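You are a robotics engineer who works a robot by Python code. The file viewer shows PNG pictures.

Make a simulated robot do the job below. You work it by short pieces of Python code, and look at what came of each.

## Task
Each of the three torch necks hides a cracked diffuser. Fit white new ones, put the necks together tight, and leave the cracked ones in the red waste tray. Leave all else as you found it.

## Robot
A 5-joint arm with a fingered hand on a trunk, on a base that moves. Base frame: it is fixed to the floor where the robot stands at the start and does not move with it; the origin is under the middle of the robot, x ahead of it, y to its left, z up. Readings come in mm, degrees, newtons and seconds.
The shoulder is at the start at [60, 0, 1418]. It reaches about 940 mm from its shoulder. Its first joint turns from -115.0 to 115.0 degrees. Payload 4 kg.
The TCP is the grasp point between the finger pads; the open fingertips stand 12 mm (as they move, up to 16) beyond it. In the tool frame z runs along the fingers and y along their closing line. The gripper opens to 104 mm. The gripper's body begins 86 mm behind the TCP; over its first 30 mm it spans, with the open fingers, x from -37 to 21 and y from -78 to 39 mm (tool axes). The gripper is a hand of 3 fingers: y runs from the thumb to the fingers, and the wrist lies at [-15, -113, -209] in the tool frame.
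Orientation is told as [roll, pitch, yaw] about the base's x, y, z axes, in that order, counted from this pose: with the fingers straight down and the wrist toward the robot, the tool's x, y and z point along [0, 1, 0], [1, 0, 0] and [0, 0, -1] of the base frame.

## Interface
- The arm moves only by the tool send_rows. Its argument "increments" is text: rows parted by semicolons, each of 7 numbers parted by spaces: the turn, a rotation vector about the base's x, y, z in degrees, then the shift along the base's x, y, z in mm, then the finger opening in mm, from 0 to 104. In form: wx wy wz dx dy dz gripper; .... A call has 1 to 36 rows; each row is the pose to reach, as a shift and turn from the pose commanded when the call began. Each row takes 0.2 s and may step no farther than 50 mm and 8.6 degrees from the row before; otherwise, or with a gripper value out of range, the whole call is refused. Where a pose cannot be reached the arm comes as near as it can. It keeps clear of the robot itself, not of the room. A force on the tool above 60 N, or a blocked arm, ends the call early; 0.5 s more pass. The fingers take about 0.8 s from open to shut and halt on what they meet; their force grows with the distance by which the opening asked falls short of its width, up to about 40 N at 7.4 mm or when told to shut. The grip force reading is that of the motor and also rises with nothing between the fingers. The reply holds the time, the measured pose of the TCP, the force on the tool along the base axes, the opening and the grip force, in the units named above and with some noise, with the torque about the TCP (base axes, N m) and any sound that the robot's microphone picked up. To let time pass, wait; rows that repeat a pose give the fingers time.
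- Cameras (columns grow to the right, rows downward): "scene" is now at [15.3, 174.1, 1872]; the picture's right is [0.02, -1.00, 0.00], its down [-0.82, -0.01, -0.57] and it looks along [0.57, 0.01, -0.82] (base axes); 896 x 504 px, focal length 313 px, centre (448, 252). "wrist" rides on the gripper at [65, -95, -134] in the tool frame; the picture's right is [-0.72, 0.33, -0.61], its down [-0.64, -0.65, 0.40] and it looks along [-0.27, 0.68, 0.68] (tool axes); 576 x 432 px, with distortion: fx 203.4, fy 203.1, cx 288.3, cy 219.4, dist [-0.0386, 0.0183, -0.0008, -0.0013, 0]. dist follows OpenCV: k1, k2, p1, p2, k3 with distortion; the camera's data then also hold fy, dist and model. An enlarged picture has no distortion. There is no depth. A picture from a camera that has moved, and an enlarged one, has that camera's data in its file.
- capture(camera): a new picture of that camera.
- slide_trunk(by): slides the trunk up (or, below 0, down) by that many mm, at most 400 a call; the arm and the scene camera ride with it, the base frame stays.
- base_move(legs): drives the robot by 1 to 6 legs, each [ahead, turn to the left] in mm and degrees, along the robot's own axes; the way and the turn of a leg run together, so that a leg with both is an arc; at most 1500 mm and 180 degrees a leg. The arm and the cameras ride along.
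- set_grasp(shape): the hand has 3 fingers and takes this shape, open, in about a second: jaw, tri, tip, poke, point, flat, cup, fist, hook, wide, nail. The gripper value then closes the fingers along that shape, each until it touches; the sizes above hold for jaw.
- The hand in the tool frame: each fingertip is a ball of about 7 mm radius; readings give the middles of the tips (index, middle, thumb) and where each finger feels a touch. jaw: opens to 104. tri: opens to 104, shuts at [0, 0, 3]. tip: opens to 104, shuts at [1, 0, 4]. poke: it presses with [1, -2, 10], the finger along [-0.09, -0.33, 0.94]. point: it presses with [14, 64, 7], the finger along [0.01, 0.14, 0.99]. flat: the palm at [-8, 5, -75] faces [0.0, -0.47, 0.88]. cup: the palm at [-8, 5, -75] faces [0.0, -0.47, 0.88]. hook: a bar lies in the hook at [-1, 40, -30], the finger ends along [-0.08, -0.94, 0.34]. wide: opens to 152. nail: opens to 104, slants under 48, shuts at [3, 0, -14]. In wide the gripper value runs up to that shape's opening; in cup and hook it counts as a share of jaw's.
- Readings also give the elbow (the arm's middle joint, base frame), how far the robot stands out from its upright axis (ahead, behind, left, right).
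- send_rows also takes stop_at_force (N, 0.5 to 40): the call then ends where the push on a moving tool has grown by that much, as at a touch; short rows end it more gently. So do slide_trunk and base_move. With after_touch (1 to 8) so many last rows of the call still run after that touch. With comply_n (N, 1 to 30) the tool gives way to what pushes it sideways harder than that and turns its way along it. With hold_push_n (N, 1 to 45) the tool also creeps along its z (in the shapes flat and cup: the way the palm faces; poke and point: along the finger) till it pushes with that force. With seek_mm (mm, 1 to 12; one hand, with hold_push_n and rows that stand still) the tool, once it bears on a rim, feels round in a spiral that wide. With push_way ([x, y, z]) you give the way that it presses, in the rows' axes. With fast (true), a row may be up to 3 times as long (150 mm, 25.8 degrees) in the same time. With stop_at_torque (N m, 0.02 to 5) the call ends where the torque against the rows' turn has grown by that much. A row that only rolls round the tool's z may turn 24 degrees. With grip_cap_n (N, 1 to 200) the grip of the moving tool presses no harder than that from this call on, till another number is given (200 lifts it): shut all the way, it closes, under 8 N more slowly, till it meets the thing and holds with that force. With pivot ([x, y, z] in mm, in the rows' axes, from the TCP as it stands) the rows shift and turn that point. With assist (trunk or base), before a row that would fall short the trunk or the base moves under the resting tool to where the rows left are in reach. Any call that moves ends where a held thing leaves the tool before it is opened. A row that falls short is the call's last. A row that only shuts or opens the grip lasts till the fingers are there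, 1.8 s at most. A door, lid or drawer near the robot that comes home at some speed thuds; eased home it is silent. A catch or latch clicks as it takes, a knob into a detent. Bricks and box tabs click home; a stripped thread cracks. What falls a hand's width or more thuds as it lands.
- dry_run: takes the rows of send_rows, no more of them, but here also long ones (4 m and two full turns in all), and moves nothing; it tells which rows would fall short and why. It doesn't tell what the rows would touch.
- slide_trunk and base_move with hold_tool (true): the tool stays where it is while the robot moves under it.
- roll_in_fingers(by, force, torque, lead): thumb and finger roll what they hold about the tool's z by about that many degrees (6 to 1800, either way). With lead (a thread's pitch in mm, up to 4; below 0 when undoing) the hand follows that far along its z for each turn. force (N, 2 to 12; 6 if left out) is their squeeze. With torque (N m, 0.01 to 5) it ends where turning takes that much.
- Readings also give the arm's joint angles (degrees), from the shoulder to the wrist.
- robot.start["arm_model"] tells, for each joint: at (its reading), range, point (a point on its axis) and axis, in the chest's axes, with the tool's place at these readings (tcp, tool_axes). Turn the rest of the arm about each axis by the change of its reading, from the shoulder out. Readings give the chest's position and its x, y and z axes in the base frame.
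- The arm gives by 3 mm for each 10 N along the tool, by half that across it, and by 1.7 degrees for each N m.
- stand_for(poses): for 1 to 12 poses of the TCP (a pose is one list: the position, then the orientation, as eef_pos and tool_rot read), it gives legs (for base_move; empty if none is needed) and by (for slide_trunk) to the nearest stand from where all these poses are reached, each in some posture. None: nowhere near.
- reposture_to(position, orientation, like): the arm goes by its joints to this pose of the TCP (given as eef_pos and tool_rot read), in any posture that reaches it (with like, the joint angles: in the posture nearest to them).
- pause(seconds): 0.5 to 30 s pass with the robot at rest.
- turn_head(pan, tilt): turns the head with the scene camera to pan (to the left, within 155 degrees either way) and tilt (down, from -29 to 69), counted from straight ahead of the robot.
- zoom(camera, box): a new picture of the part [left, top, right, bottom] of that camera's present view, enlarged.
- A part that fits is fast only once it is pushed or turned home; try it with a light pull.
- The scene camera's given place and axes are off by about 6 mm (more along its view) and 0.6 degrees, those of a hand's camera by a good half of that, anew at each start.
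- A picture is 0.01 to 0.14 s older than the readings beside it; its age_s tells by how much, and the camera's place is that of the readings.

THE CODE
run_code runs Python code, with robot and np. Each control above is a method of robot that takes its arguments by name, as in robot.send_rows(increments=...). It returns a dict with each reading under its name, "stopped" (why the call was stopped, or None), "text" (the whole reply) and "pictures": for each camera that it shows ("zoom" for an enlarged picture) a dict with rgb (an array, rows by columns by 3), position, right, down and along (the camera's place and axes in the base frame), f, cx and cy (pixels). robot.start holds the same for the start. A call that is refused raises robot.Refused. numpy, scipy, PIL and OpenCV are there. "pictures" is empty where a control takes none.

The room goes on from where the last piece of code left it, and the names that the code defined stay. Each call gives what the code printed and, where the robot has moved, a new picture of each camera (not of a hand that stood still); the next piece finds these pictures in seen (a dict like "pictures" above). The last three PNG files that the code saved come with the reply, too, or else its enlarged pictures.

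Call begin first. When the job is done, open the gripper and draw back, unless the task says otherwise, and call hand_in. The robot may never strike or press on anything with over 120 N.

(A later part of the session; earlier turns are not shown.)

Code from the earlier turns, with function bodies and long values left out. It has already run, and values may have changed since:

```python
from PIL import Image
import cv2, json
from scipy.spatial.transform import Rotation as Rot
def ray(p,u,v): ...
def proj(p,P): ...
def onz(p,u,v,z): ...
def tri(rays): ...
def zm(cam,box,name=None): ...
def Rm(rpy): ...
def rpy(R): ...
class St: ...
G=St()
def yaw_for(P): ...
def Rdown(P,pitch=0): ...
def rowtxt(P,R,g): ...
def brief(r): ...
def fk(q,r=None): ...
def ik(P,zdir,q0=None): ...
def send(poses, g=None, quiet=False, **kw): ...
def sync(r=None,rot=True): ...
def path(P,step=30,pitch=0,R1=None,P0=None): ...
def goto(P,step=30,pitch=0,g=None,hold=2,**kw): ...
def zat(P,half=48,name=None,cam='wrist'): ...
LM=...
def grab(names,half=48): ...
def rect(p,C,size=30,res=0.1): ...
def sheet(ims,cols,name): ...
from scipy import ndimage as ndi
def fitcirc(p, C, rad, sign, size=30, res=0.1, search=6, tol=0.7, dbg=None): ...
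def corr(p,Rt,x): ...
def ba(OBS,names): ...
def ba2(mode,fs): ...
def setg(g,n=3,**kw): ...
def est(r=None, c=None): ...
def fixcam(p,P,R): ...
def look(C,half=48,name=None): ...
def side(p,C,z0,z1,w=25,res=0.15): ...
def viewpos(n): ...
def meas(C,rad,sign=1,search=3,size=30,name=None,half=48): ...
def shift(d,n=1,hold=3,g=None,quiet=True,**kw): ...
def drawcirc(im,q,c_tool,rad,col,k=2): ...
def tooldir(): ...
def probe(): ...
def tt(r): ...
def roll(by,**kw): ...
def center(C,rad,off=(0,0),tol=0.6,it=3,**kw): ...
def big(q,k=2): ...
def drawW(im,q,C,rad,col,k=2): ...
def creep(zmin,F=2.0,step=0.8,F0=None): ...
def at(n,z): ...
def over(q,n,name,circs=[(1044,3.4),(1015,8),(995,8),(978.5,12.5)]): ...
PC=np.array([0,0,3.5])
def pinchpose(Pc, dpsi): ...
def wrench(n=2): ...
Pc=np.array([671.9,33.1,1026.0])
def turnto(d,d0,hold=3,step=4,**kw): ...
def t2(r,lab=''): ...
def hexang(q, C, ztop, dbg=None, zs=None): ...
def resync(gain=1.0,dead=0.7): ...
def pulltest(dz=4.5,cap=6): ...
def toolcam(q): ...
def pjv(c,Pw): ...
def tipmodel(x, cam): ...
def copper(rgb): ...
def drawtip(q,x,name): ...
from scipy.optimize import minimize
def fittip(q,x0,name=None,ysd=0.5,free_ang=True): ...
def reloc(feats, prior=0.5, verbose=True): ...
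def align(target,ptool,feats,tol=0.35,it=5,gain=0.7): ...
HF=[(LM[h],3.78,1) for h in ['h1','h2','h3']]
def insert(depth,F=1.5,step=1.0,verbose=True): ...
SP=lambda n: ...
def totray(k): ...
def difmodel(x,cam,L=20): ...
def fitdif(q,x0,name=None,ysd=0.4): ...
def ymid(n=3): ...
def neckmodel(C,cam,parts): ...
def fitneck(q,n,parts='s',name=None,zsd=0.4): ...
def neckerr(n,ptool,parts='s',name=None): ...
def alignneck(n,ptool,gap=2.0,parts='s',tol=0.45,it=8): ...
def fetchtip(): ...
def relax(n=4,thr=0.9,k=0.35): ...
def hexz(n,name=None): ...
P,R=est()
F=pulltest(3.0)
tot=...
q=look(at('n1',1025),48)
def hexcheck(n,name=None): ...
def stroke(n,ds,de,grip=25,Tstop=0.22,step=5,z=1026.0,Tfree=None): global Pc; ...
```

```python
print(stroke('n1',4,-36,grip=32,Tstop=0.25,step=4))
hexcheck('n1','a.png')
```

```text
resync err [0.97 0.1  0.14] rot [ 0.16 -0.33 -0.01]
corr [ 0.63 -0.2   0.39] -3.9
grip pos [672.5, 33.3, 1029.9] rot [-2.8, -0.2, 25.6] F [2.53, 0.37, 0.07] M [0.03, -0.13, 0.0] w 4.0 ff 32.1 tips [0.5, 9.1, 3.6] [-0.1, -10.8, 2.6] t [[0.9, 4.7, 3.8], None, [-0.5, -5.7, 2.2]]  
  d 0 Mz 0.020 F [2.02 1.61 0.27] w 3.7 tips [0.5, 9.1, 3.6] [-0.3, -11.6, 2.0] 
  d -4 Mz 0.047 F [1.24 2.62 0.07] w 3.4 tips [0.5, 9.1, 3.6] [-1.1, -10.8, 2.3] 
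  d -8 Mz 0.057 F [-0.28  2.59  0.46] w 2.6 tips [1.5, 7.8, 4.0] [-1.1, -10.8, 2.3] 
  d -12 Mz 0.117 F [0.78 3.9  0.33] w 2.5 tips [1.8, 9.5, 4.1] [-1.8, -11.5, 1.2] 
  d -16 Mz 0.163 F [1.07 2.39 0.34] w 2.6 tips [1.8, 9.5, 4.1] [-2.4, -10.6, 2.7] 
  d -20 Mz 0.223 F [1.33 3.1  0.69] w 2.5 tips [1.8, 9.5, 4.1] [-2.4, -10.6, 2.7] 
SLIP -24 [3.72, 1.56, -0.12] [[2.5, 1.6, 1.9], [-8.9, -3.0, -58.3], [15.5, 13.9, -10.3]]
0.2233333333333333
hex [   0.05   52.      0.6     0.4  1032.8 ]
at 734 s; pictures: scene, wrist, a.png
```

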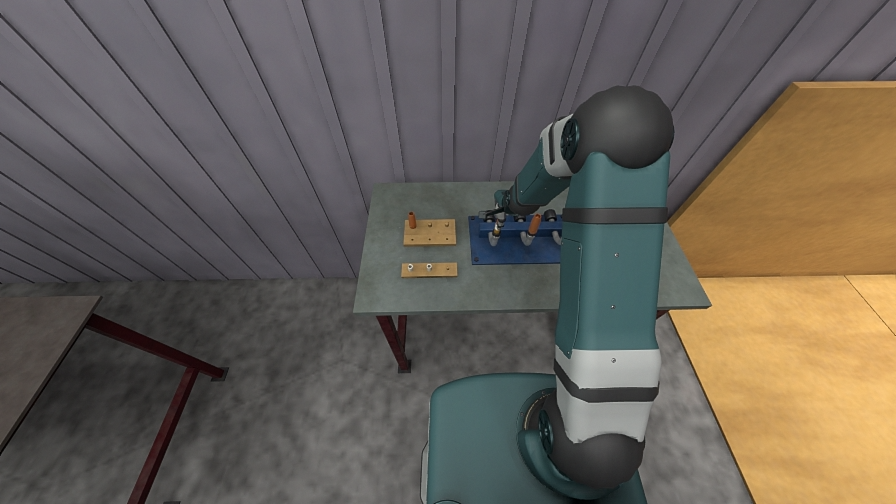

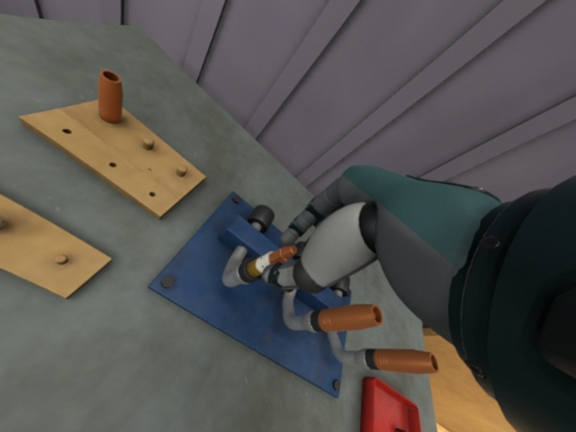

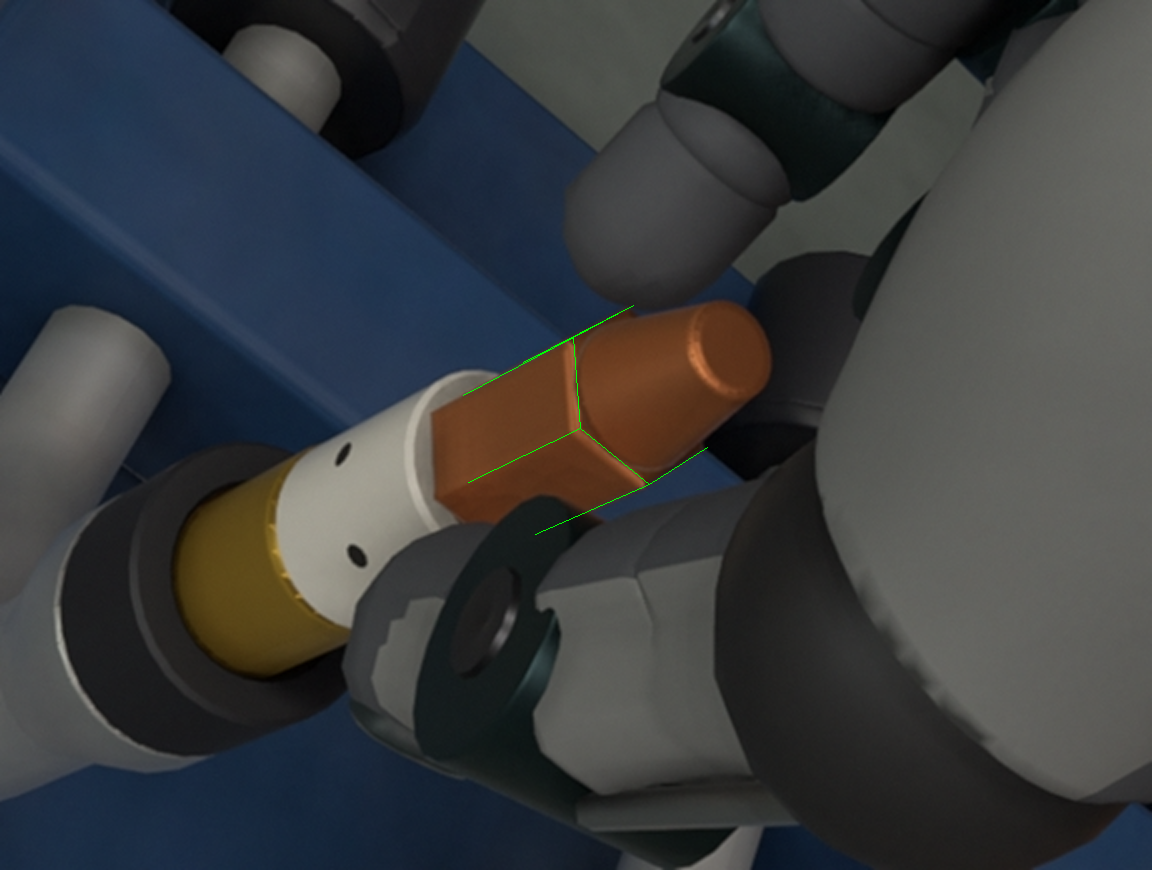

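```python
def shape(s_):
    r=robot.set_grasp(shape=s_);G.r=r;G.g=104
r=shift([0,0,1090-G.P[2]],n=5,g=30);shape('tri')
def fetchnoz():
    goto([640,200,1090],quiet=True,g=46);goto([*LM['p1'][:2],1000],quiet=True);r=goto([*LM['p1'][:2],944],step=12,quiet=True,hold=4)
    C=center(np.array([*LM['p1'][:2],933.4]),7.45,off=(0,0.6),name='c.png',search=4)
    P,R=est();r=shift([0,0,902.5-P[2]],n=6,stop_at_force=3);tt(r)
    r=setg(30,quiet=True);r=setg(0,n=5,grip_cap_n=6,quiet=True);r=setg(0,n=3,grip_cap_n=11,quiet=True);tt(r)
    r=shift([0,0,35],n=8,stop_at_force=5);tt(r)
fetchnoz()
q=look(G.P-[0,0,10],56)
im=big(q);drawcirc(im,q,[0,0,38],12.5,(0,255,0));drawcirc(im,q,[0,0,-31],9.3,(0,255,0));Image.fromarray(im).save('a.png')
```

```text
meas [679.4  327.72 933.4 ] r 7.38 n 57 tool [ 0.21 -0.12  9.33] P [679.62 327.66 942.73] rpy [-0.1  -0.08 43.5 ]
meas [678.68 328.14 933.4 ] r 7.36 n 57 tool [-0.1   0.39  8.87] P [678.31 327.96 942.27] rpy [-0.12 -0.02 43.51]
pos [679.1, 326.8, 904.5] Ft [0.02 0.01 0.29] Mt [-0.   -0.06 -0.02] w 46.7 ff 0.0 tips [8.0, 30.0, 3.8] [0.3, -29.7, 1.7] touch None  []
pos [679.1, 326.8, 904.4] Ft [-0.21  0.99  0.04] Mt [-0.01  0.01 -0.03] w 14.2 ff 12.0 tips [8.8, 13.2, 5.2] [-0.3, -16.4, 3.2] touch [[5.4, 9.6, 5.0], [-6.6, 11.2, 3.7], [-0.4, -11.6, 2.6]]  []
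pos [680.1, 328.2, 939.4] Ft [ 0.2  -0.02  1.44] Mt [-0.03  0.01  0.01] w 15.1 ff 11.3 tips [9.5, 13.3, 4.1] [-0.3, -16.4, 3.2] touch [[6.6, 10.0, 3.5], [-5.3, 11.6, 3.9], [-0.3, -11.7, 3.4]]  []
at 752 s; pictures: scene, wrist, c.png, a.png
```

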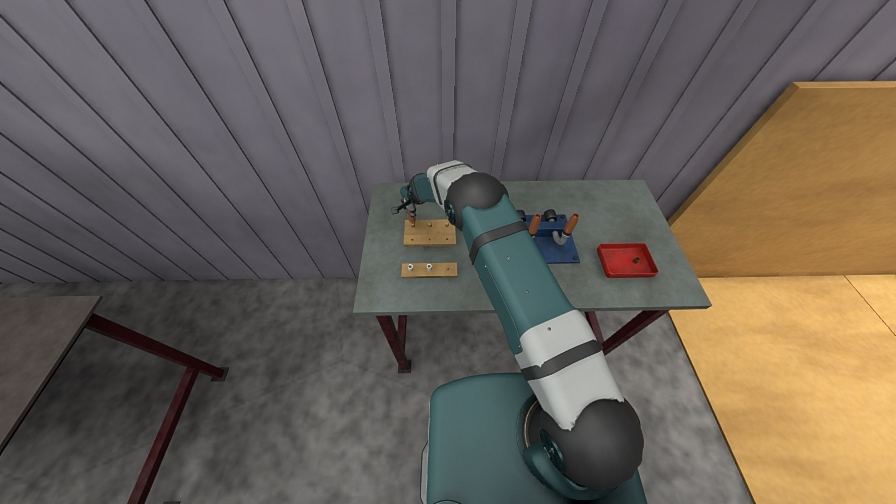

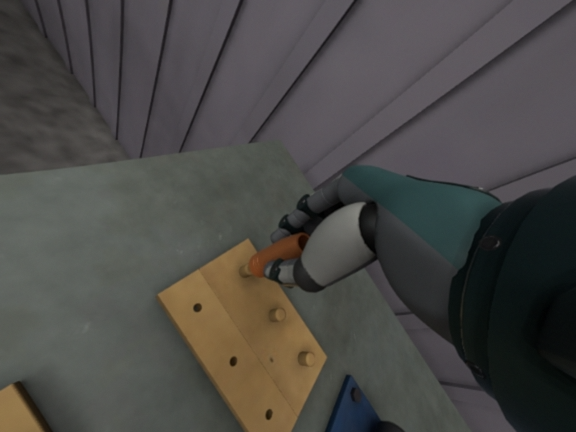

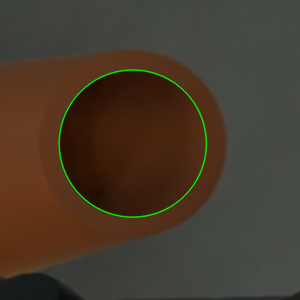

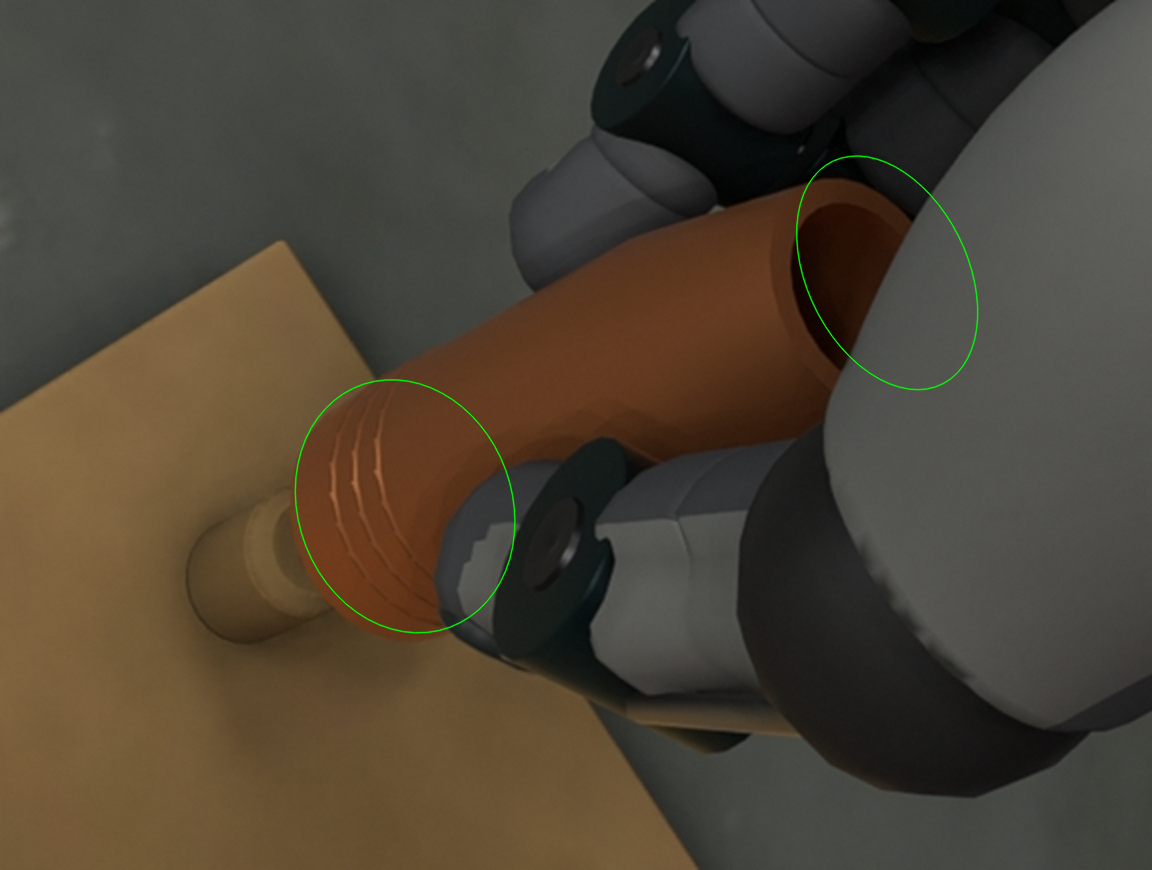

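```python
NL=68.6
def nozmodel(x,cam):
    Rr=Rot.from_euler('xy',x[3:5],degrees=True).as_matrix();o=np.array(x[:3])
    T=lambda V:o+(np.asarray(V,float)-[0,0,32])@Rr.T     # x[:3] = point 32 mm below the top
    cd=Rr.T@(cam-o);ang=np.arctan2(cd[1],cd[0]);S=[]
    def arc(r,z,a0,a1,n): b=ang+np.linspace(a0,a1,n);return T(np.c_[r*np.cos(b),r*np.sin(b),np.full(n,z)])
    S.append(arc(7.5,0,-np.pi,np.pi,50));S.append(arc(9.4,0,np.pi-1.5,np.pi+1.5,20))
    for sg in [1,-1]:
        b=ang+sg*(np.pi/2-12.5/np.hypot(*cd[:2]));S.append(T(np.c_[np.full(35,12.5*np.cos(b)),np.full(35,12.5*np.sin(b)),np.linspace(22,NL-1,35)]))
    S.append(arc(12.5,NL-0.3,-1.45,1.45,40))
    return S,T([0,0,NL]),T([0,0,0])
def fitnoz(q,x0,name=None,ysd=0.5):
    c=toolcam(q);cu,lg=copper(q['rgb']);near=ndi.binary_dilation(cu>0.25,iterations=4)
    def prep(sg):
        out=[]
        for im_,k in [(cu,1/0.04),(lg,1/0.1)]:
            gy,gx=np.gradient(ndi.gaussian_filter(im_,sg));out.append((gx*k*max(1,sg)*near,gy*k*max(1,sg)*near))
        return out
    def score(x,GG):
        tot=0
        for s_ in nozmodel(x,c['position'])[0]:
            uv=pjv(c,s_);d=np.gradient(uv,axis=0);n=np.c_[-d[:,1],d[:,0]];n/=np.linalg.norm(n,axis=1)[:,None];e=0
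            for gx,gy in GG: e=e+np.abs(ndi.map_coordinates(gx,uv.T[::-1],order=1)*n[:,0]+ndi.map_coordinates(gy,uv.T[::-1],order=1)*n[:,1])
            tot+=np.tanh(e/2).sum()
        return -tot/10+0.1*(((x[1]-x0[1])/ysd)**2+((x[0]-x0[0])/1)**2+((x[2]-x0[2])/3)**2+(x[3]/4)**2+(x[4]/4)**2)
    GG=prep(2.5);G1=prep(1.0)
    cands=sorted([(score(np.array([x0[0]+dx,x0[1],x0[2]+dz,tx,ty]),GG),dx,dz,tx,ty) for dx in [-1,0,1] for dz in np.arange(-4,4.1,1) for tx in [-2,0,2] for ty in [-2,0,2]])[:3]
    outs=[]
    for _,dx,dz,tx,ty in cands:
        x=np.array([x0[0]+dx,x0[1],x0[2]+dz,tx,ty])
        for g_ in [GG,G1]:
            o=minimize(score,x,args=(g_,),method='Nelder-Mead',options=dict(initial_simplex=np.vstack([x,x+np.diag([.4,.4,.5,.7,.7])]),xatol=0.03,fatol=0.004,maxfev=300));x=o.x
        outs.append((o.fun,x))
    f,x=min(outs,key=lambda t:t[0]);S,e,top=nozmodel(x,c['position'])
    if name:
        im=big(q,2)
        for s_ in S: cv2.polylines(im,[((pjv(c,s_)*2+.5)*16).astype(np.int32)],False,(0,255,0),1,cv2.LINE_AA,4)
        Image.fromarray(im).save(name)
    print('noz',x,'score %.1f'%f,'bottom',e,'top',top);return x,e
def tonneck(n):
    goto([G.P[0],G.P[1],1000],quiet=True);goto([650,230,1115],step=25,quiet=True);goto(at(n,1115),step=25,quiet=True);return goto(at(n,1094),step=6,quiet=True,hold=4)
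r=tonneck('n1');tt(r)
q=look(G.P-[0,0,10],56);xn,en=fitnoz(q,[0,-0.3,3],'b.png')
e,q=neckerr('n1',en,'','a.png')
```

```text
pos [671.1, 33.6, 1094.7] Ft [-0.06  0.45  1.17] Mt [0.01 0.04 0.01] w 15.4 ff 10.8 tips [9.5, 13.3, 4.1] [-0.3, -16.4, 3.2] touch [[5.3, 9.8, 4.2], [-5.4, 10.6, 4.1], [-0.2, -11.8, 3.4]]  []
noz [-0.86 -0.35  3.94  0.07 -0.02] score -8.3 bottom [-0.87 -0.39 40.54] top [ -0.85  -0.31 -28.06]
  neck off [-0.24  0.06 -0.02] sc -3.5 err [  0.17   0.53 -38.9 ] P [ 671.02   33.56 1094.42]
at 759 s; pictures: scene, wrist, b.png, a.png
```

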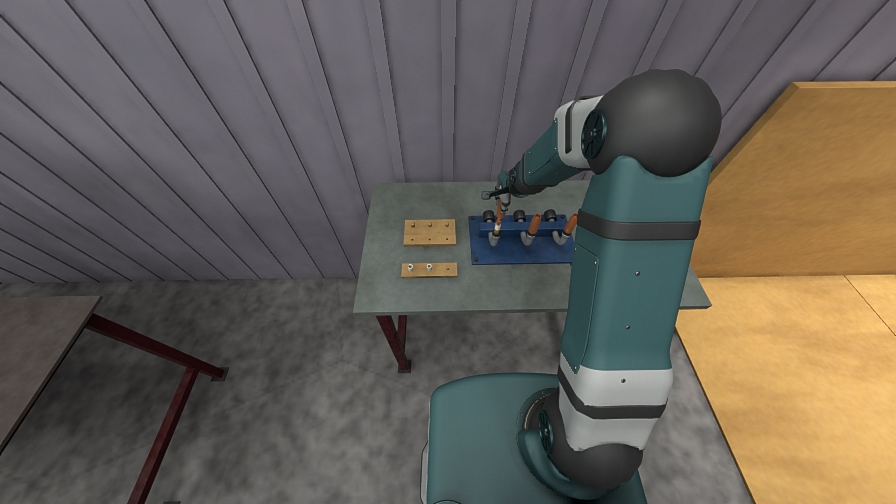

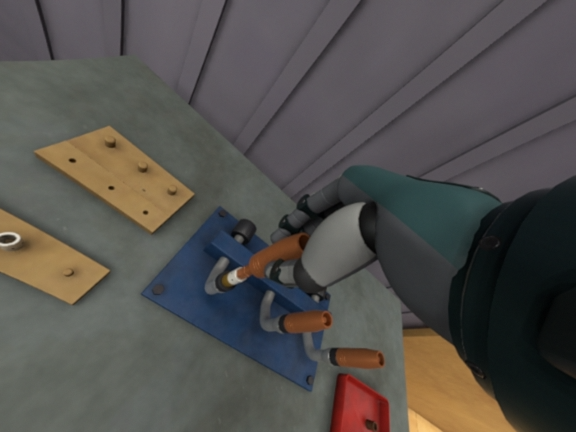

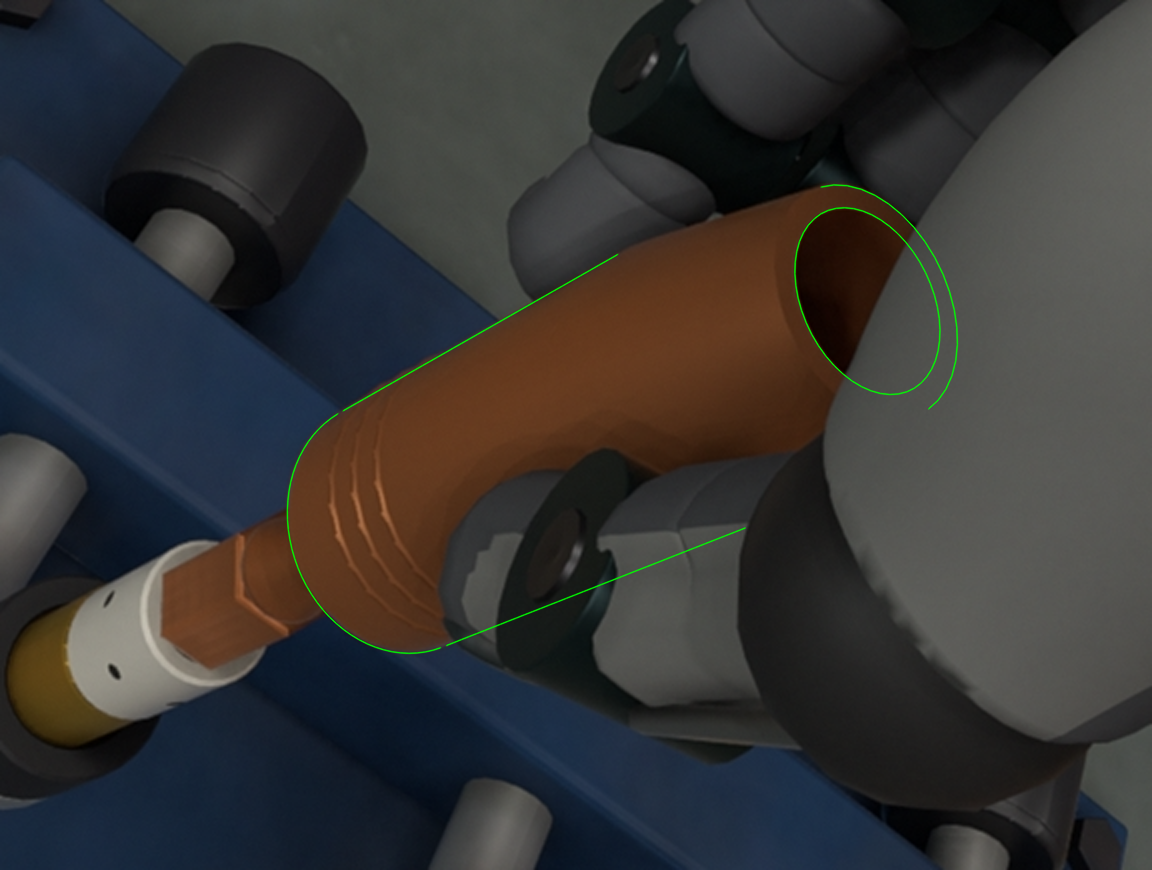

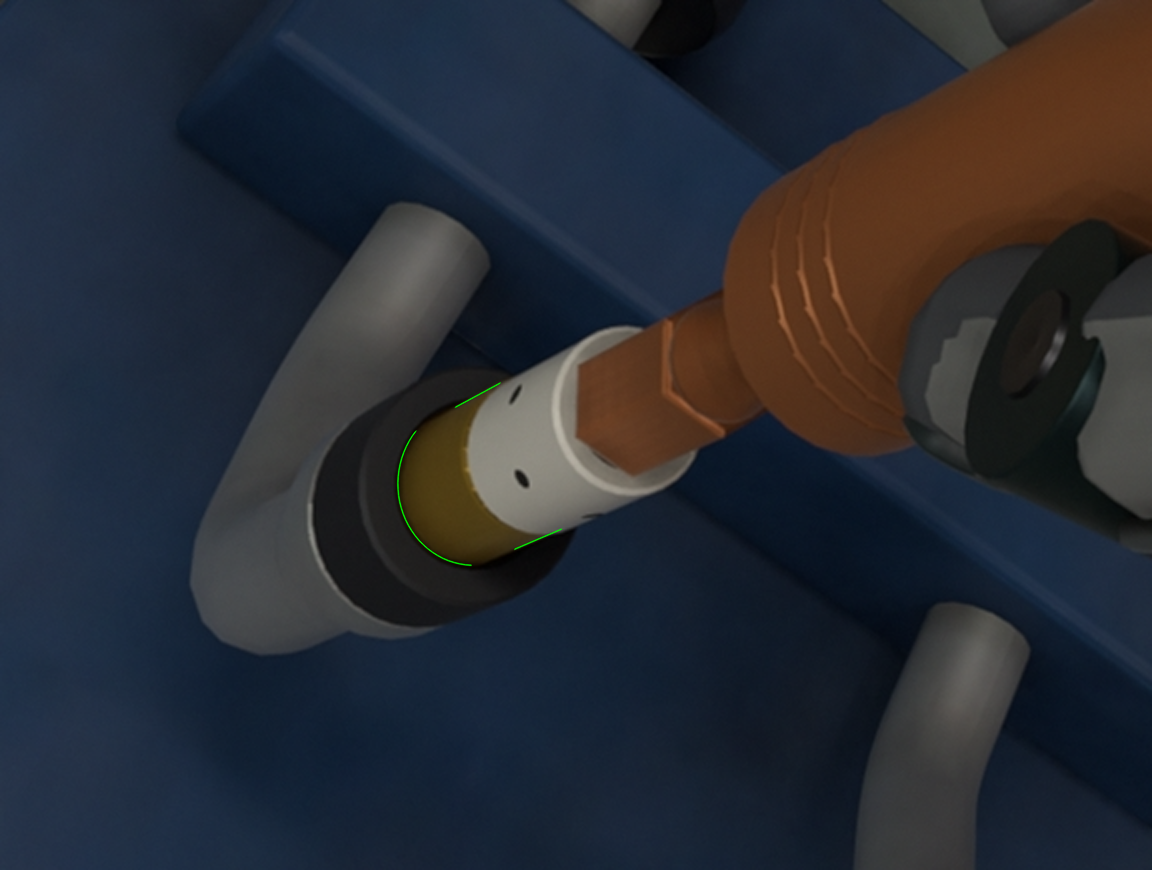

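```python
def nozdown(n):
    e,q=neckerr(n,en,'')
    r=shift([e[0]*.7,e[1]*.7,e[2]+21],n=5,stop_at_force=2.5);tt(r)      # bottom 3 mm above the hexagon
    e,q=neckerr(n,en,'')
    r=shift([e[0]*.7,e[1]*.7,0]) if np.linalg.norm(e[:2])>0.6 else r
    r=shift([0,0,e[2]+4],n=8,stop_at_force=2.5);tt(r)
    e,q=alignneck(n,en,gap=3.0,parts='',tol=0.6,it=4)
    r=insert(40,F=2.5,step=2.0)
    P,R=est();print('bottom z',(P+R@en)[2])
    return r
r=nozdown('n1')
q=look(G.P-[0,0,15],56,'a.png')
```

```text
neck off [-0.25  0.08 -0.02] sc -3.6 err [  0.16   0.54 -38.9 ] P [ 671.02   33.56 1094.42]
pos [672.3, 34.8, 1076.3] Ft [0.1  0.2  1.25] Mt [-0.01  0.01  0.01] w 14.8 ff 10.8 tips [9.5, 13.3, 4.1] [1.4, -17.7, 2.8] touch [[5.8, 10.0, 3.7], [-5.9, 11.1, 3.5], [1.2, -12.3, 3.3]]  []
  neck off [-0.48  0.51 -0.01] sc -3.8 err [ -0.58  -0.27 -20.56] P [ 671.52   34.78 1076.09]
pos [669.5, 34.4, 1058.9] Ft [ 0.05 -0.06  1.38] Mt [ 0.02 -0.03  0.02] w 14.6 ff 11.5 tips [9.5, 13.3, 4.1] [0.5, -16.7, 3.5] touch [[4.8, 10.5, 4.1], [-5.8, 11.4, 4.2], [0.0, -12.2, 2.7]]  []
  neck off [-0.59  0.78 -0.02] sc -3.8 err [ 0.81  0.29 -3.5 ] P [ 670.05   34.43 1059.03]
  neck off [-0.47  0.49 -0.02] sc -3.7 err [-0.03 -0.29 -4.4 ] P [ 671.     34.76 1059.92]
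[(1056.5, [-0.2, -0.1, -0.6]), (1056.0, [0.1, 0.1, -0.2]), (1054.1, [-0.1, -0.4, -1.6]), (1051.1, [-0.6, -0.2, -0.1]), (1049.5, [0.1, -0.0, 0.2]), (1047.2, [-0.2, 0.0, 0.1]), (1045.0, [-0.3, -0.2, -0.2]), (1041.5, [-0.3, -0.1, -0.4]), (1041.4, [-0.2, -0.2, -0.6]), (1039.3, [-0.1, -0.4, -0.5]), (1036.1, [-0.2, 0.1, -0.2]), (1035.6, [-0.1, -0.6, -0.3]), (1033.9, [-0.7, -0.4, -0.0]), (1031.5, [-0.3, 0.0, -0.2]), (1030.9, [-0.0, -0.3, -1.9]), (1029.4, [-0.4, -0.2, -3.1])]
pos [672.2, 33.7, 1029.4] Ft [-0.34 -0.11 -1.73] Mt [0.01 0.01 0.  ] w 16.1 ff 10.7 tips [8.7, 12.3, 4.6] [0.0, -16.3, 1.9] touch [[6.0, 9.5, 5.0], [-5.8, 10.7, 4.2], [0.6, -11.0, 2.4]]  []
bottom z 988.8271392298087
at 782 s; pictures: scene, wrist, a.png
```

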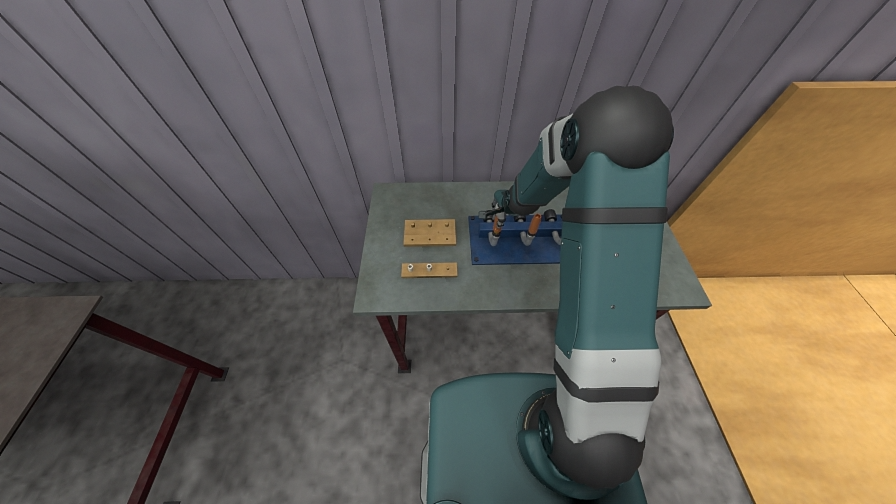

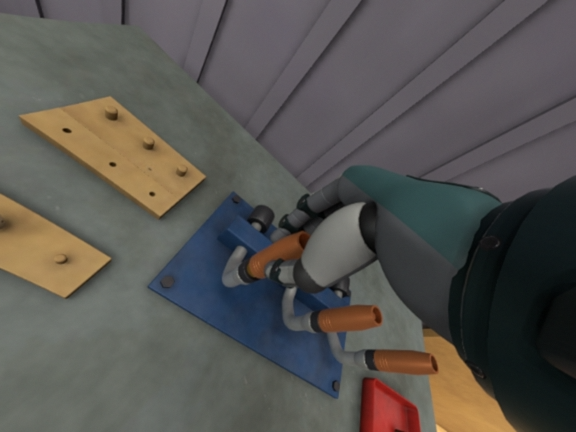

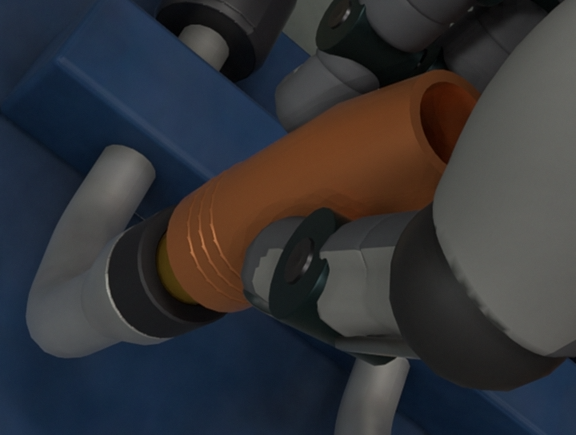

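```python
r=setg(0,n=3,grip_cap_n=22,quiet=True);tt(r)
def pushhome(Fmax=22,zmin=1008):
    while G.P[2]>zmin:
        r=shift([0,0,-1.5]);print(round(G.P[2],1),r['eef_pos'],r['mean force'],r['grip_width'],r['fingertips'][2],r.get('heard',''))
        if r['mean force'][2]>Fmax or np.linalg.norm(r['mean force'][:2])>8: break
    return r
r=pushhome()
q=look(G.P-[0,0,15],56,'a.png')
```

```text
pos [672.2, 33.5, 1029.0] Ft [-0.46  0.23 -2.11] Mt [-0.02 -0.01 -0.01] w 14.8 ff 22.2 tips [8.7, 12.4, 3.1] [1.1, -16.3, 2.1] touch [[6.0, 9.7, 3.9], [-5.6, 11.3, 4.4], [1.2, -12.0, 3.3]]  []
1026.0 [672.5, 34.3, 1028.3] [-0.04, -0.37, 3.44] 14.5 [1.1, -16.3, 2.1] 
1024.5 [671.6, 34.5, 1027.0] [-0.08, -0.39, 3.16] 14.5 [1.1, -16.3, 2.1] 
1023.0 [672.7, 33.5, 1025.9] [0.01, 0.05, 4.15] 14.5 [1.1, -16.3, 2.1] 
1021.5 [672.4, 33.3, 1025.4] [0.37, -0.05, 6.07] 14.6 [1.1, -16.3, 2.1] 
1020.0 [671.7, 33.8, 1024.8] [0.14, -0.33, 7.99] 14.7 [1.1, -16.3, 2.1] 
1018.5 [671.9, 33.7, 1022.7] [0.22, -0.2, 9.83] 14.8 [1.1, -16.3, 2.1] 
1017.0 [671.7, 34.0, 1023.4] [-0.54, -0.22, 12.1] 14.8 [1.1, -16.3, 2.1] 
1015.5 [671.5, 33.9, 1023.2] [0.12, -0.29, 12.64] 14.7 [1.1, -16.3, 2.1] 
1014.0 [672.1, 34.3, 1019.0] [0.59, -0.14, 11.07] 14.8 [1.1, -16.3, 2.1] snap
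1012.5 [672.5, 33.9, 1017.7] [-0.58, -0.36, 10.97] 14.7 [1.1, -16.3, 2.1] 
1011.0 [672.2, 33.8, 1017.3] [-0.17, -0.67, 12.33] 14.7 [0.1, -15.1, 1.1] 
1009.5 [671.5, 34.2, 1016.7] [-2.0, -1.33, 16.62] 14.8 [0.1, -15.1, 1.1] 
1008.0 [671.9, 34.1, 1016.3] [-2.57, 0.01, 18.09] 14.7 [0.1, -15.1, 1.1] 
1006.5 [671.7, 34.3, 1017.2] [-0.71, -0.49, 20.62] 14.7 [0.2, -16.1, 3.2]
at 795 s; pictures: scene, wrist, a.png
```

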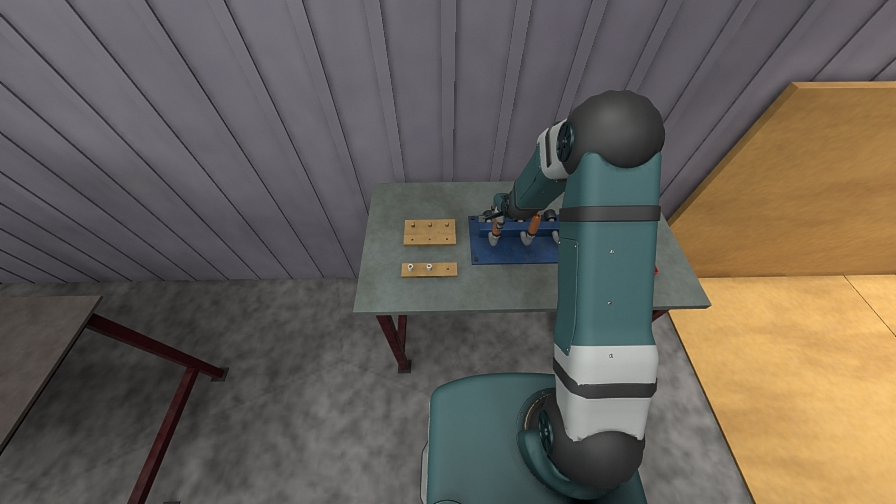

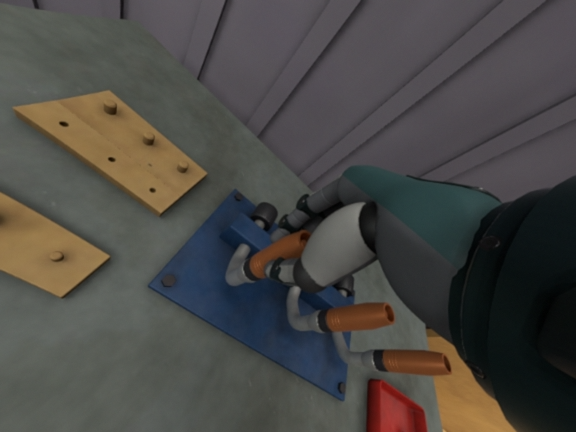

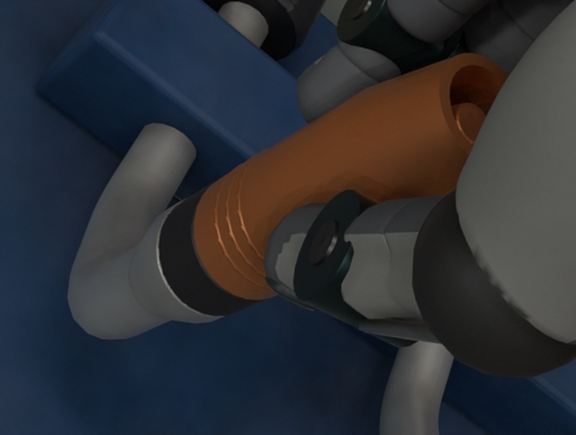

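```python
def unload():
    for i in range(10):
        F=G.r['mean force'][2]
        if F<3: break
        r=shift([0,0,min(3,F*0.3)])
    tt(G.r)
    r=setg(0,n=2,grip_cap_n=8,quiet=True);r=setg(26,quiet=True);r=setg(46,quiet=True);tt(r)
    r=shift([0,0,1085-G.P[2]],n=6,stop_at_force=4);resync()
unload()
def sideview(n,name,z0=945,z1=1060):
    vp=viewpos(n);goto([vp[0],vp[1],1085],quiet=True,g=30);goto(vp,pitch=-20,hold=4,quiet=True)
    q=look(LM[n]-[0,0,45],64);im=side(q,LM[n],z0,z1);Image.fromarray(im).save(name)
    goto([vp[0],vp[1],1085],quiet=True);return im
im1=sideview('n1','a.png');im2=sideview('n2','b.png');im3=sideview('n3','c.png')
sheet([im1,im2,im3],3,'d.png')
```

```text
pos [672.2, 33.8, 1017.5] Ft [-0.76  0.01 -1.21] Mt [-0.03  0.02  0.  ] w 14.5 ff 21.9 tips [8.9, 12.0, 4.5] [0.2, -16.1, 3.2] touch [[6.8, 8.7, 4.2], [-4.8, 11.0, 3.4], [-0.5, -11.0, 2.5]]  []
pos [672.5, 34.1, 1017.6] Ft [-0.01 -0.03  0.01] Mt [ 0.02 -0.   -0.02] w 44.9 ff 0.0 tips [9.2, 30.1, 3.5] [0.0, -31.4, 3.4] touch None  []
resync err [-1.29  1.62 -0.51] rot [ 0.1  -0.3   0.07]
at 822 s; pictures: scene, wrist, b.png, c.png, d.png
```

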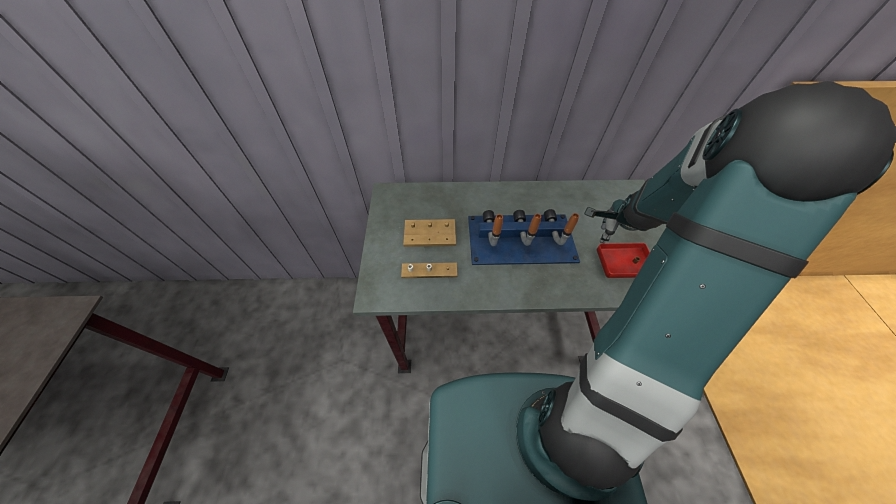

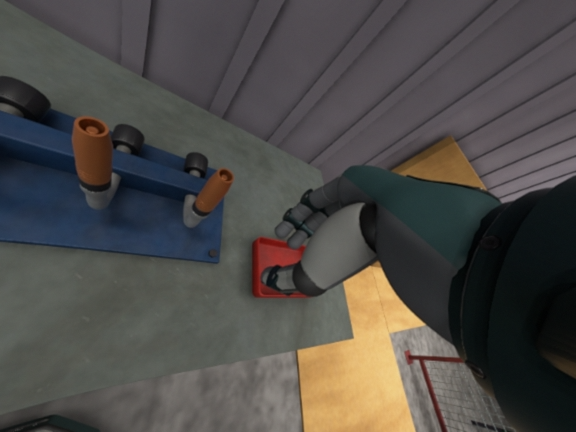

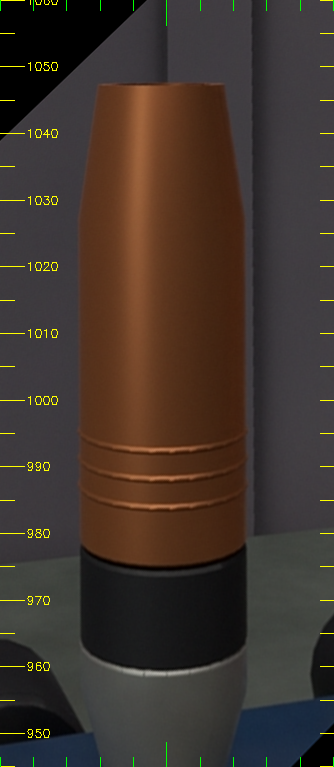

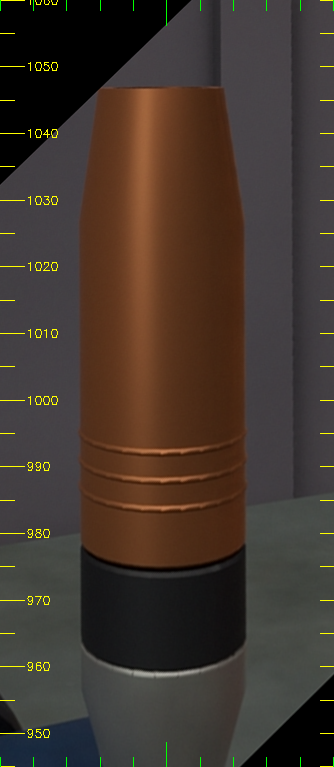

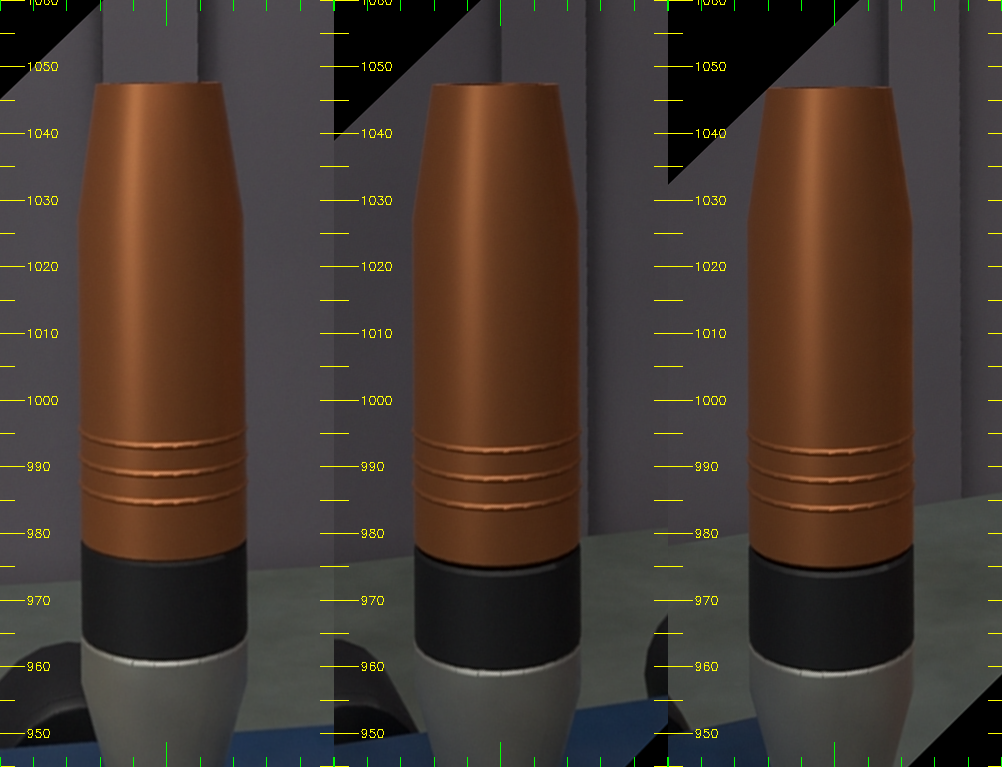

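```python
def nozoff(n):
    goto(at(n,1085),quiet=True,g=48);goto(at(n,1056),step=10,quiet=True,hold=4)
    C=center(LM[n],7.47,off=(0,0.3),name='c.png')
    P,R=est();r=shift([0,0,1016-P[2]],n=5,stop_at_force=4);tt(r)
    r=setg(30,quiet=True);r=setg(0,n=5,grip_cap_n=8,quiet=True);tt(r);relax(3,1.2)
    r=setg(0,n=3,grip_cap_n=22,quiet=True);tt(r);z0=r['eef_pos'][2]
    for i in range(14):
        r=shift([0,0,1.5]);print(round(G.P[2],1),r['eef_pos'],r['mean force'],r['grip_width'],r['fingertips'][2],r.get('heard',''))
        if r.get('heard') or r['mean force'][2]<-24 or r['eef_pos'][2]>z0+14: break
    r=setg(0,n=3,grip_cap_n=11,quiet=True);tt(r)
    q=look(G.P-[0,0,15],56,'a.png')
nozoff('n2')
```

```text
meas [ 712.73  -68.9  1047.3 ] r 7.46 n 60 tool [ 1.94 -1.62  7.97] P [ 714.66  -70.5  1055.28] rpy [-0.14 -0.03 10.21]
meas [ 712.92  -69.49 1047.3 ] r 7.49 n 60 tool [0.42 0.58 8.46] P [ 712.43  -70.   1055.76] rpy [-0.07 -0.   10.25]
pos [711.5, -69.9, 1017.9] Ft [0.01 0.01 0.19] Mt [-0.03 -0.02 -0.02] w 45.9 ff 0.2 tips [8.9, 30.9, 3.6] [0.5, -31.6, 2.4] touch None  []
pos [711.9, -69.8, 1017.6] Ft [ 0.02  1.45 -0.16] Mt [-0.01 -0.02  0.  ] w 18.4 ff 5.4 tips [8.9, 15.7, 3.8] [0.1, -16.7, 3.0] touch [[5.5, 11.2, 3.6], [-6.7, 12.3, 4.7], [-1.7, -10.7, 3.6]]  []
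relaxed F [-1.12 -0.03  0.1 ]
pos [711.9, -70.0, 1017.5] Ft [ 0.18 -1.05 -0.05] Mt [0.04 0.01 0.02] w 16.1 ff 15.5 tips [10.1, 14.0, 3.8] [0.1, -16.2, 2.9] touch [[6.3, 10.5, 3.9], [-6.9, 11.3, 3.1], [-0.3, -11.6, 2.5]]  []
1017.7 [711.9, -69.9, 1017.7] [-0.68, 0.22, 0.23] 16.0 [0.1, -16.2, 2.9] 
1019.2 [712.8, -69.5, 1016.1] [-1.74, -0.33, -2.6] 14.4 [0.1, -16.2, 2.9] 
1020.7 [712.9, -69.8, 1016.6] [-1.76, 0.47, -6.91] 14.0 [0.1, -16.2, 2.9] 
1022.2 [713.1, -69.8, 1018.8] [-2.34, 0.39, -10.55] 13.9 [0.1, -16.2, 2.9] 
1023.7 [713.5, -68.7, 1020.5] [-2.75, -0.12, -11.09] 13.7 [0.1, -16.2, 2.9] 
1025.2 [712.8, -68.6, 1018.5] [-4.28, -0.56, -14.1] 13.8 [0.1, -16.2, 2.9] 
1026.7 [712.1, -68.2, 1022.6] [-3.47, -0.81, -13.93] 13.3 [0.1, -16.2, 2.9] 
1028.2 [714.5, -70.2, 1029.0] [-3.75, -0.37, -4.81] 13.1 [-1.3, -15.8, 2.8] pop
pos [714.8, -68.6, 1029.2] Ft [-0.02 -3.37  1.12] Mt [ 0.05 -0.   -0.01] w 14.5 ff 11.7 tips [7.3, 13.0, 4.0] [-0.7, -16.9, 3.4] touch [[5.8, 10.1, 4.8], [-6.1, 10.8, 3.8], [-1.1, -12.2, 2.7]]  []
at 843 s; pictures: scene, wrist, c.png, a.png
```

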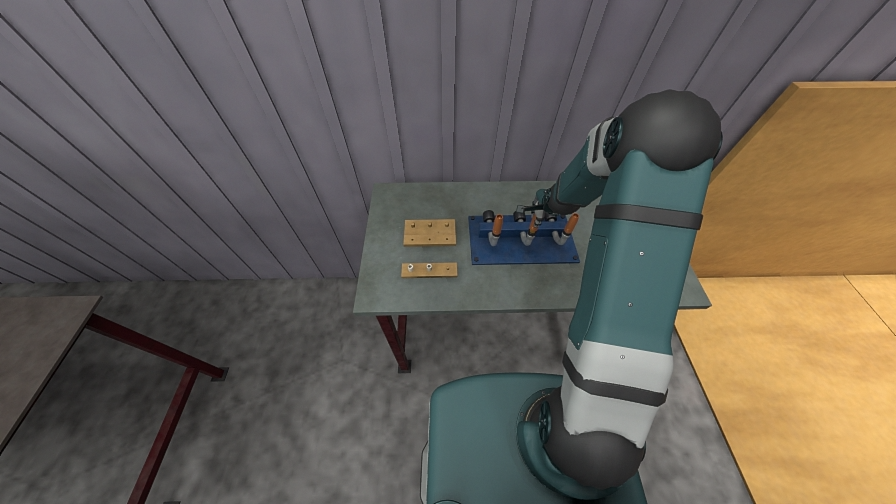

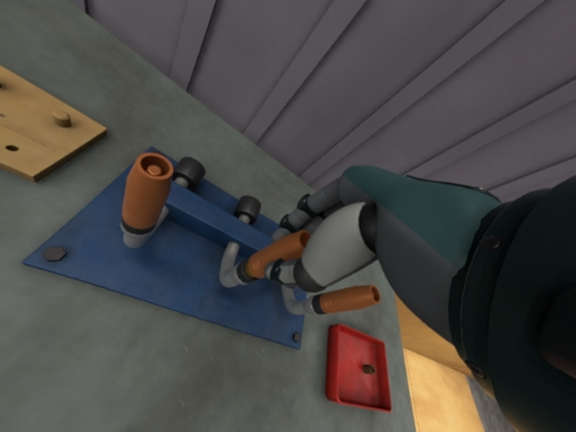

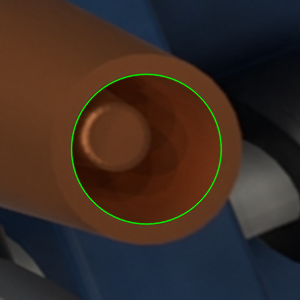

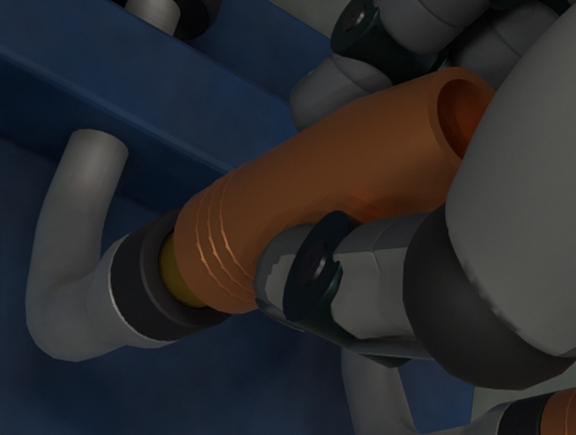

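```python
LM['n2'][:2]=[712.85,-69.4]
def nozpark(n):
    global xn,en
    relax(4,1.0)
    r=shift([0,0,5],n=3);tt(r);relax(2,1.0)
    r=shift([0,0,1118-G.P[2]],n=12,stop_at_force=5);tt(r)
    if r['stopped']: return r
    q=look(LM[n]-[0,0,35],48,'c.png');print(hexang(q,LM[n],1032.8))
    goto([640,200,1118],step=25,quiet=True);goto([*LM['p1'][:2],975],step=20,quiet=True);r=goto([*LM['p1'][:2],935],step=10,quiet=True,hold=4);tt(r)
    q=look(G.P-[0,0,10],56);xn,en=fitnoz(q,[0,-0.3,2],'b.png')
    e,P,R=align(LM['p1'],en,HF[:2],tol=0.7,it=3)
    r=shift([0,0,864.5+en[2]+4-P[2]],n=8,stop_at_force=3);tt(r)
    if r['stopped']: return r
    r=insert(9,F=2.0,step=1.0);P,R=est();zb=(P+R@en)[2];print('bottom z',zb)
    if zb<867:
        r=setg(24,quiet=True);r=setg(46,quiet=True);r=shift([0,0,975-G.P[2]],n=6,stop_at_force=4);tt(r)
        q=look(LM['p1']+[0,0,30],56,'a.png')
    return r
r=nozpark('n2')
```

```text
relaxed F [ 0.54 -0.32  0.62]
pos [712.3, -70.6, 1034.3] Ft [0.32 0.16 1.19] Mt [ 0.01 -0.01 -0.  ] w 15.5 ff 10.3 tips [8.0, 14.9, 3.5] [1.0, -16.6, 3.3] touch [[6.0, 11.4, 3.8], [-5.5, 11.3, 5.0], [-0.1, -10.4, 2.9]]  []
relaxed F [ 0.15 -0.08 -1.22]
pos [712.7, -71.0, 1118.8] Ft [-0.24  0.1   1.18] Mt [ 0.01 -0.01 -0.01] w 14.8 ff 10.6 tips [8.0, 14.9, 3.5] [-0.2, -15.9, 2.7] touch [[6.0, 11.4, 4.0], [-6.7, 12.4, 4.9], [-0.8, -11.3, 3.3]]  []
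[   0.05   -1.      0.      0.   1032.8 ]
pos [679.7, 325.9, 936.5] Ft [-0.14  0.17  0.99] Mt [0.   0.03 0.02] w 15.4 ff 10.7 tips [8.7, 14.5, 4.1] [-0.4, -15.9, 3.1] touch [[7.0, 10.6, 4.4], [-6.5, 12.3, 3.6], [-0.2, -10.6, 2.9]]  []
noz [0.5  0.04 1.14 1.65 0.39] score -6.9 bottom [ 0.75 -1.02 37.72] top [  0.28   0.96 -30.85]
   reloc t [1.3  0.33 0.61] n 2 res [0.12, 0.07]
 align err [  0.59   1.3  -18.85] z 936.5763412974499
   reloc t [ 1.02 -0.3   0.69] n 2 res [0.1, 0.12]
 align err [  0.8    0.11 -18.21] z 935.928627750619
   reloc t [ 0.51 -0.01  0.43] n 2 res [0.08, 0.09]
 align err [ -0.24  -0.41 -18.63] z 936.349429462853
pos [681.8, 326.7, 904.1] Ft [-0.28  0.49  1.36] Mt [-0.01 -0.02 -0.07] w 16.2 ff 11.7 tips [8.7, 14.2, 4.1] [1.0, -15.4, 2.7] touch [[6.7, 10.9, 4.3], [-6.8, 12.2, 3.9], [-0.5, -11.1, 2.2]]  []
[(903.4, [-0.1, -0.1, -0.1]), (903.7, [-0.5, -0.6, 0.1]), (903.6, [0.2, -0.6, -1.0]), (903.2, [0.7, -0.5, -2.4])]
pos [682.8, 329.3, 903.2] Ft [ 0.59 -0.23 -1.23] Mt [-0.02  0.01 -0.03] w 15.9 ff 11.2 tips [8.7, 14.2, 4.1] [0.1, -15.5, 3.1] touch [[5.2, 11.5, 4.9], [-6.1, 11.1, 3.8], [0.1, -11.2, 2.6]]  []
bottom z 864.8084233785215
pos [682.5, 328.0, 974.9] Ft [ 0.   -0.25 -0.17] Mt [-0.02 -0.04  0.01] w 45.1 ff 0.0 tips [8.7, 30.0, 4.0] [0.3, -30.8, 2.8] touch None  []
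at 874 s; pictures: scene, wrist, c.png, b.png, a.png
```

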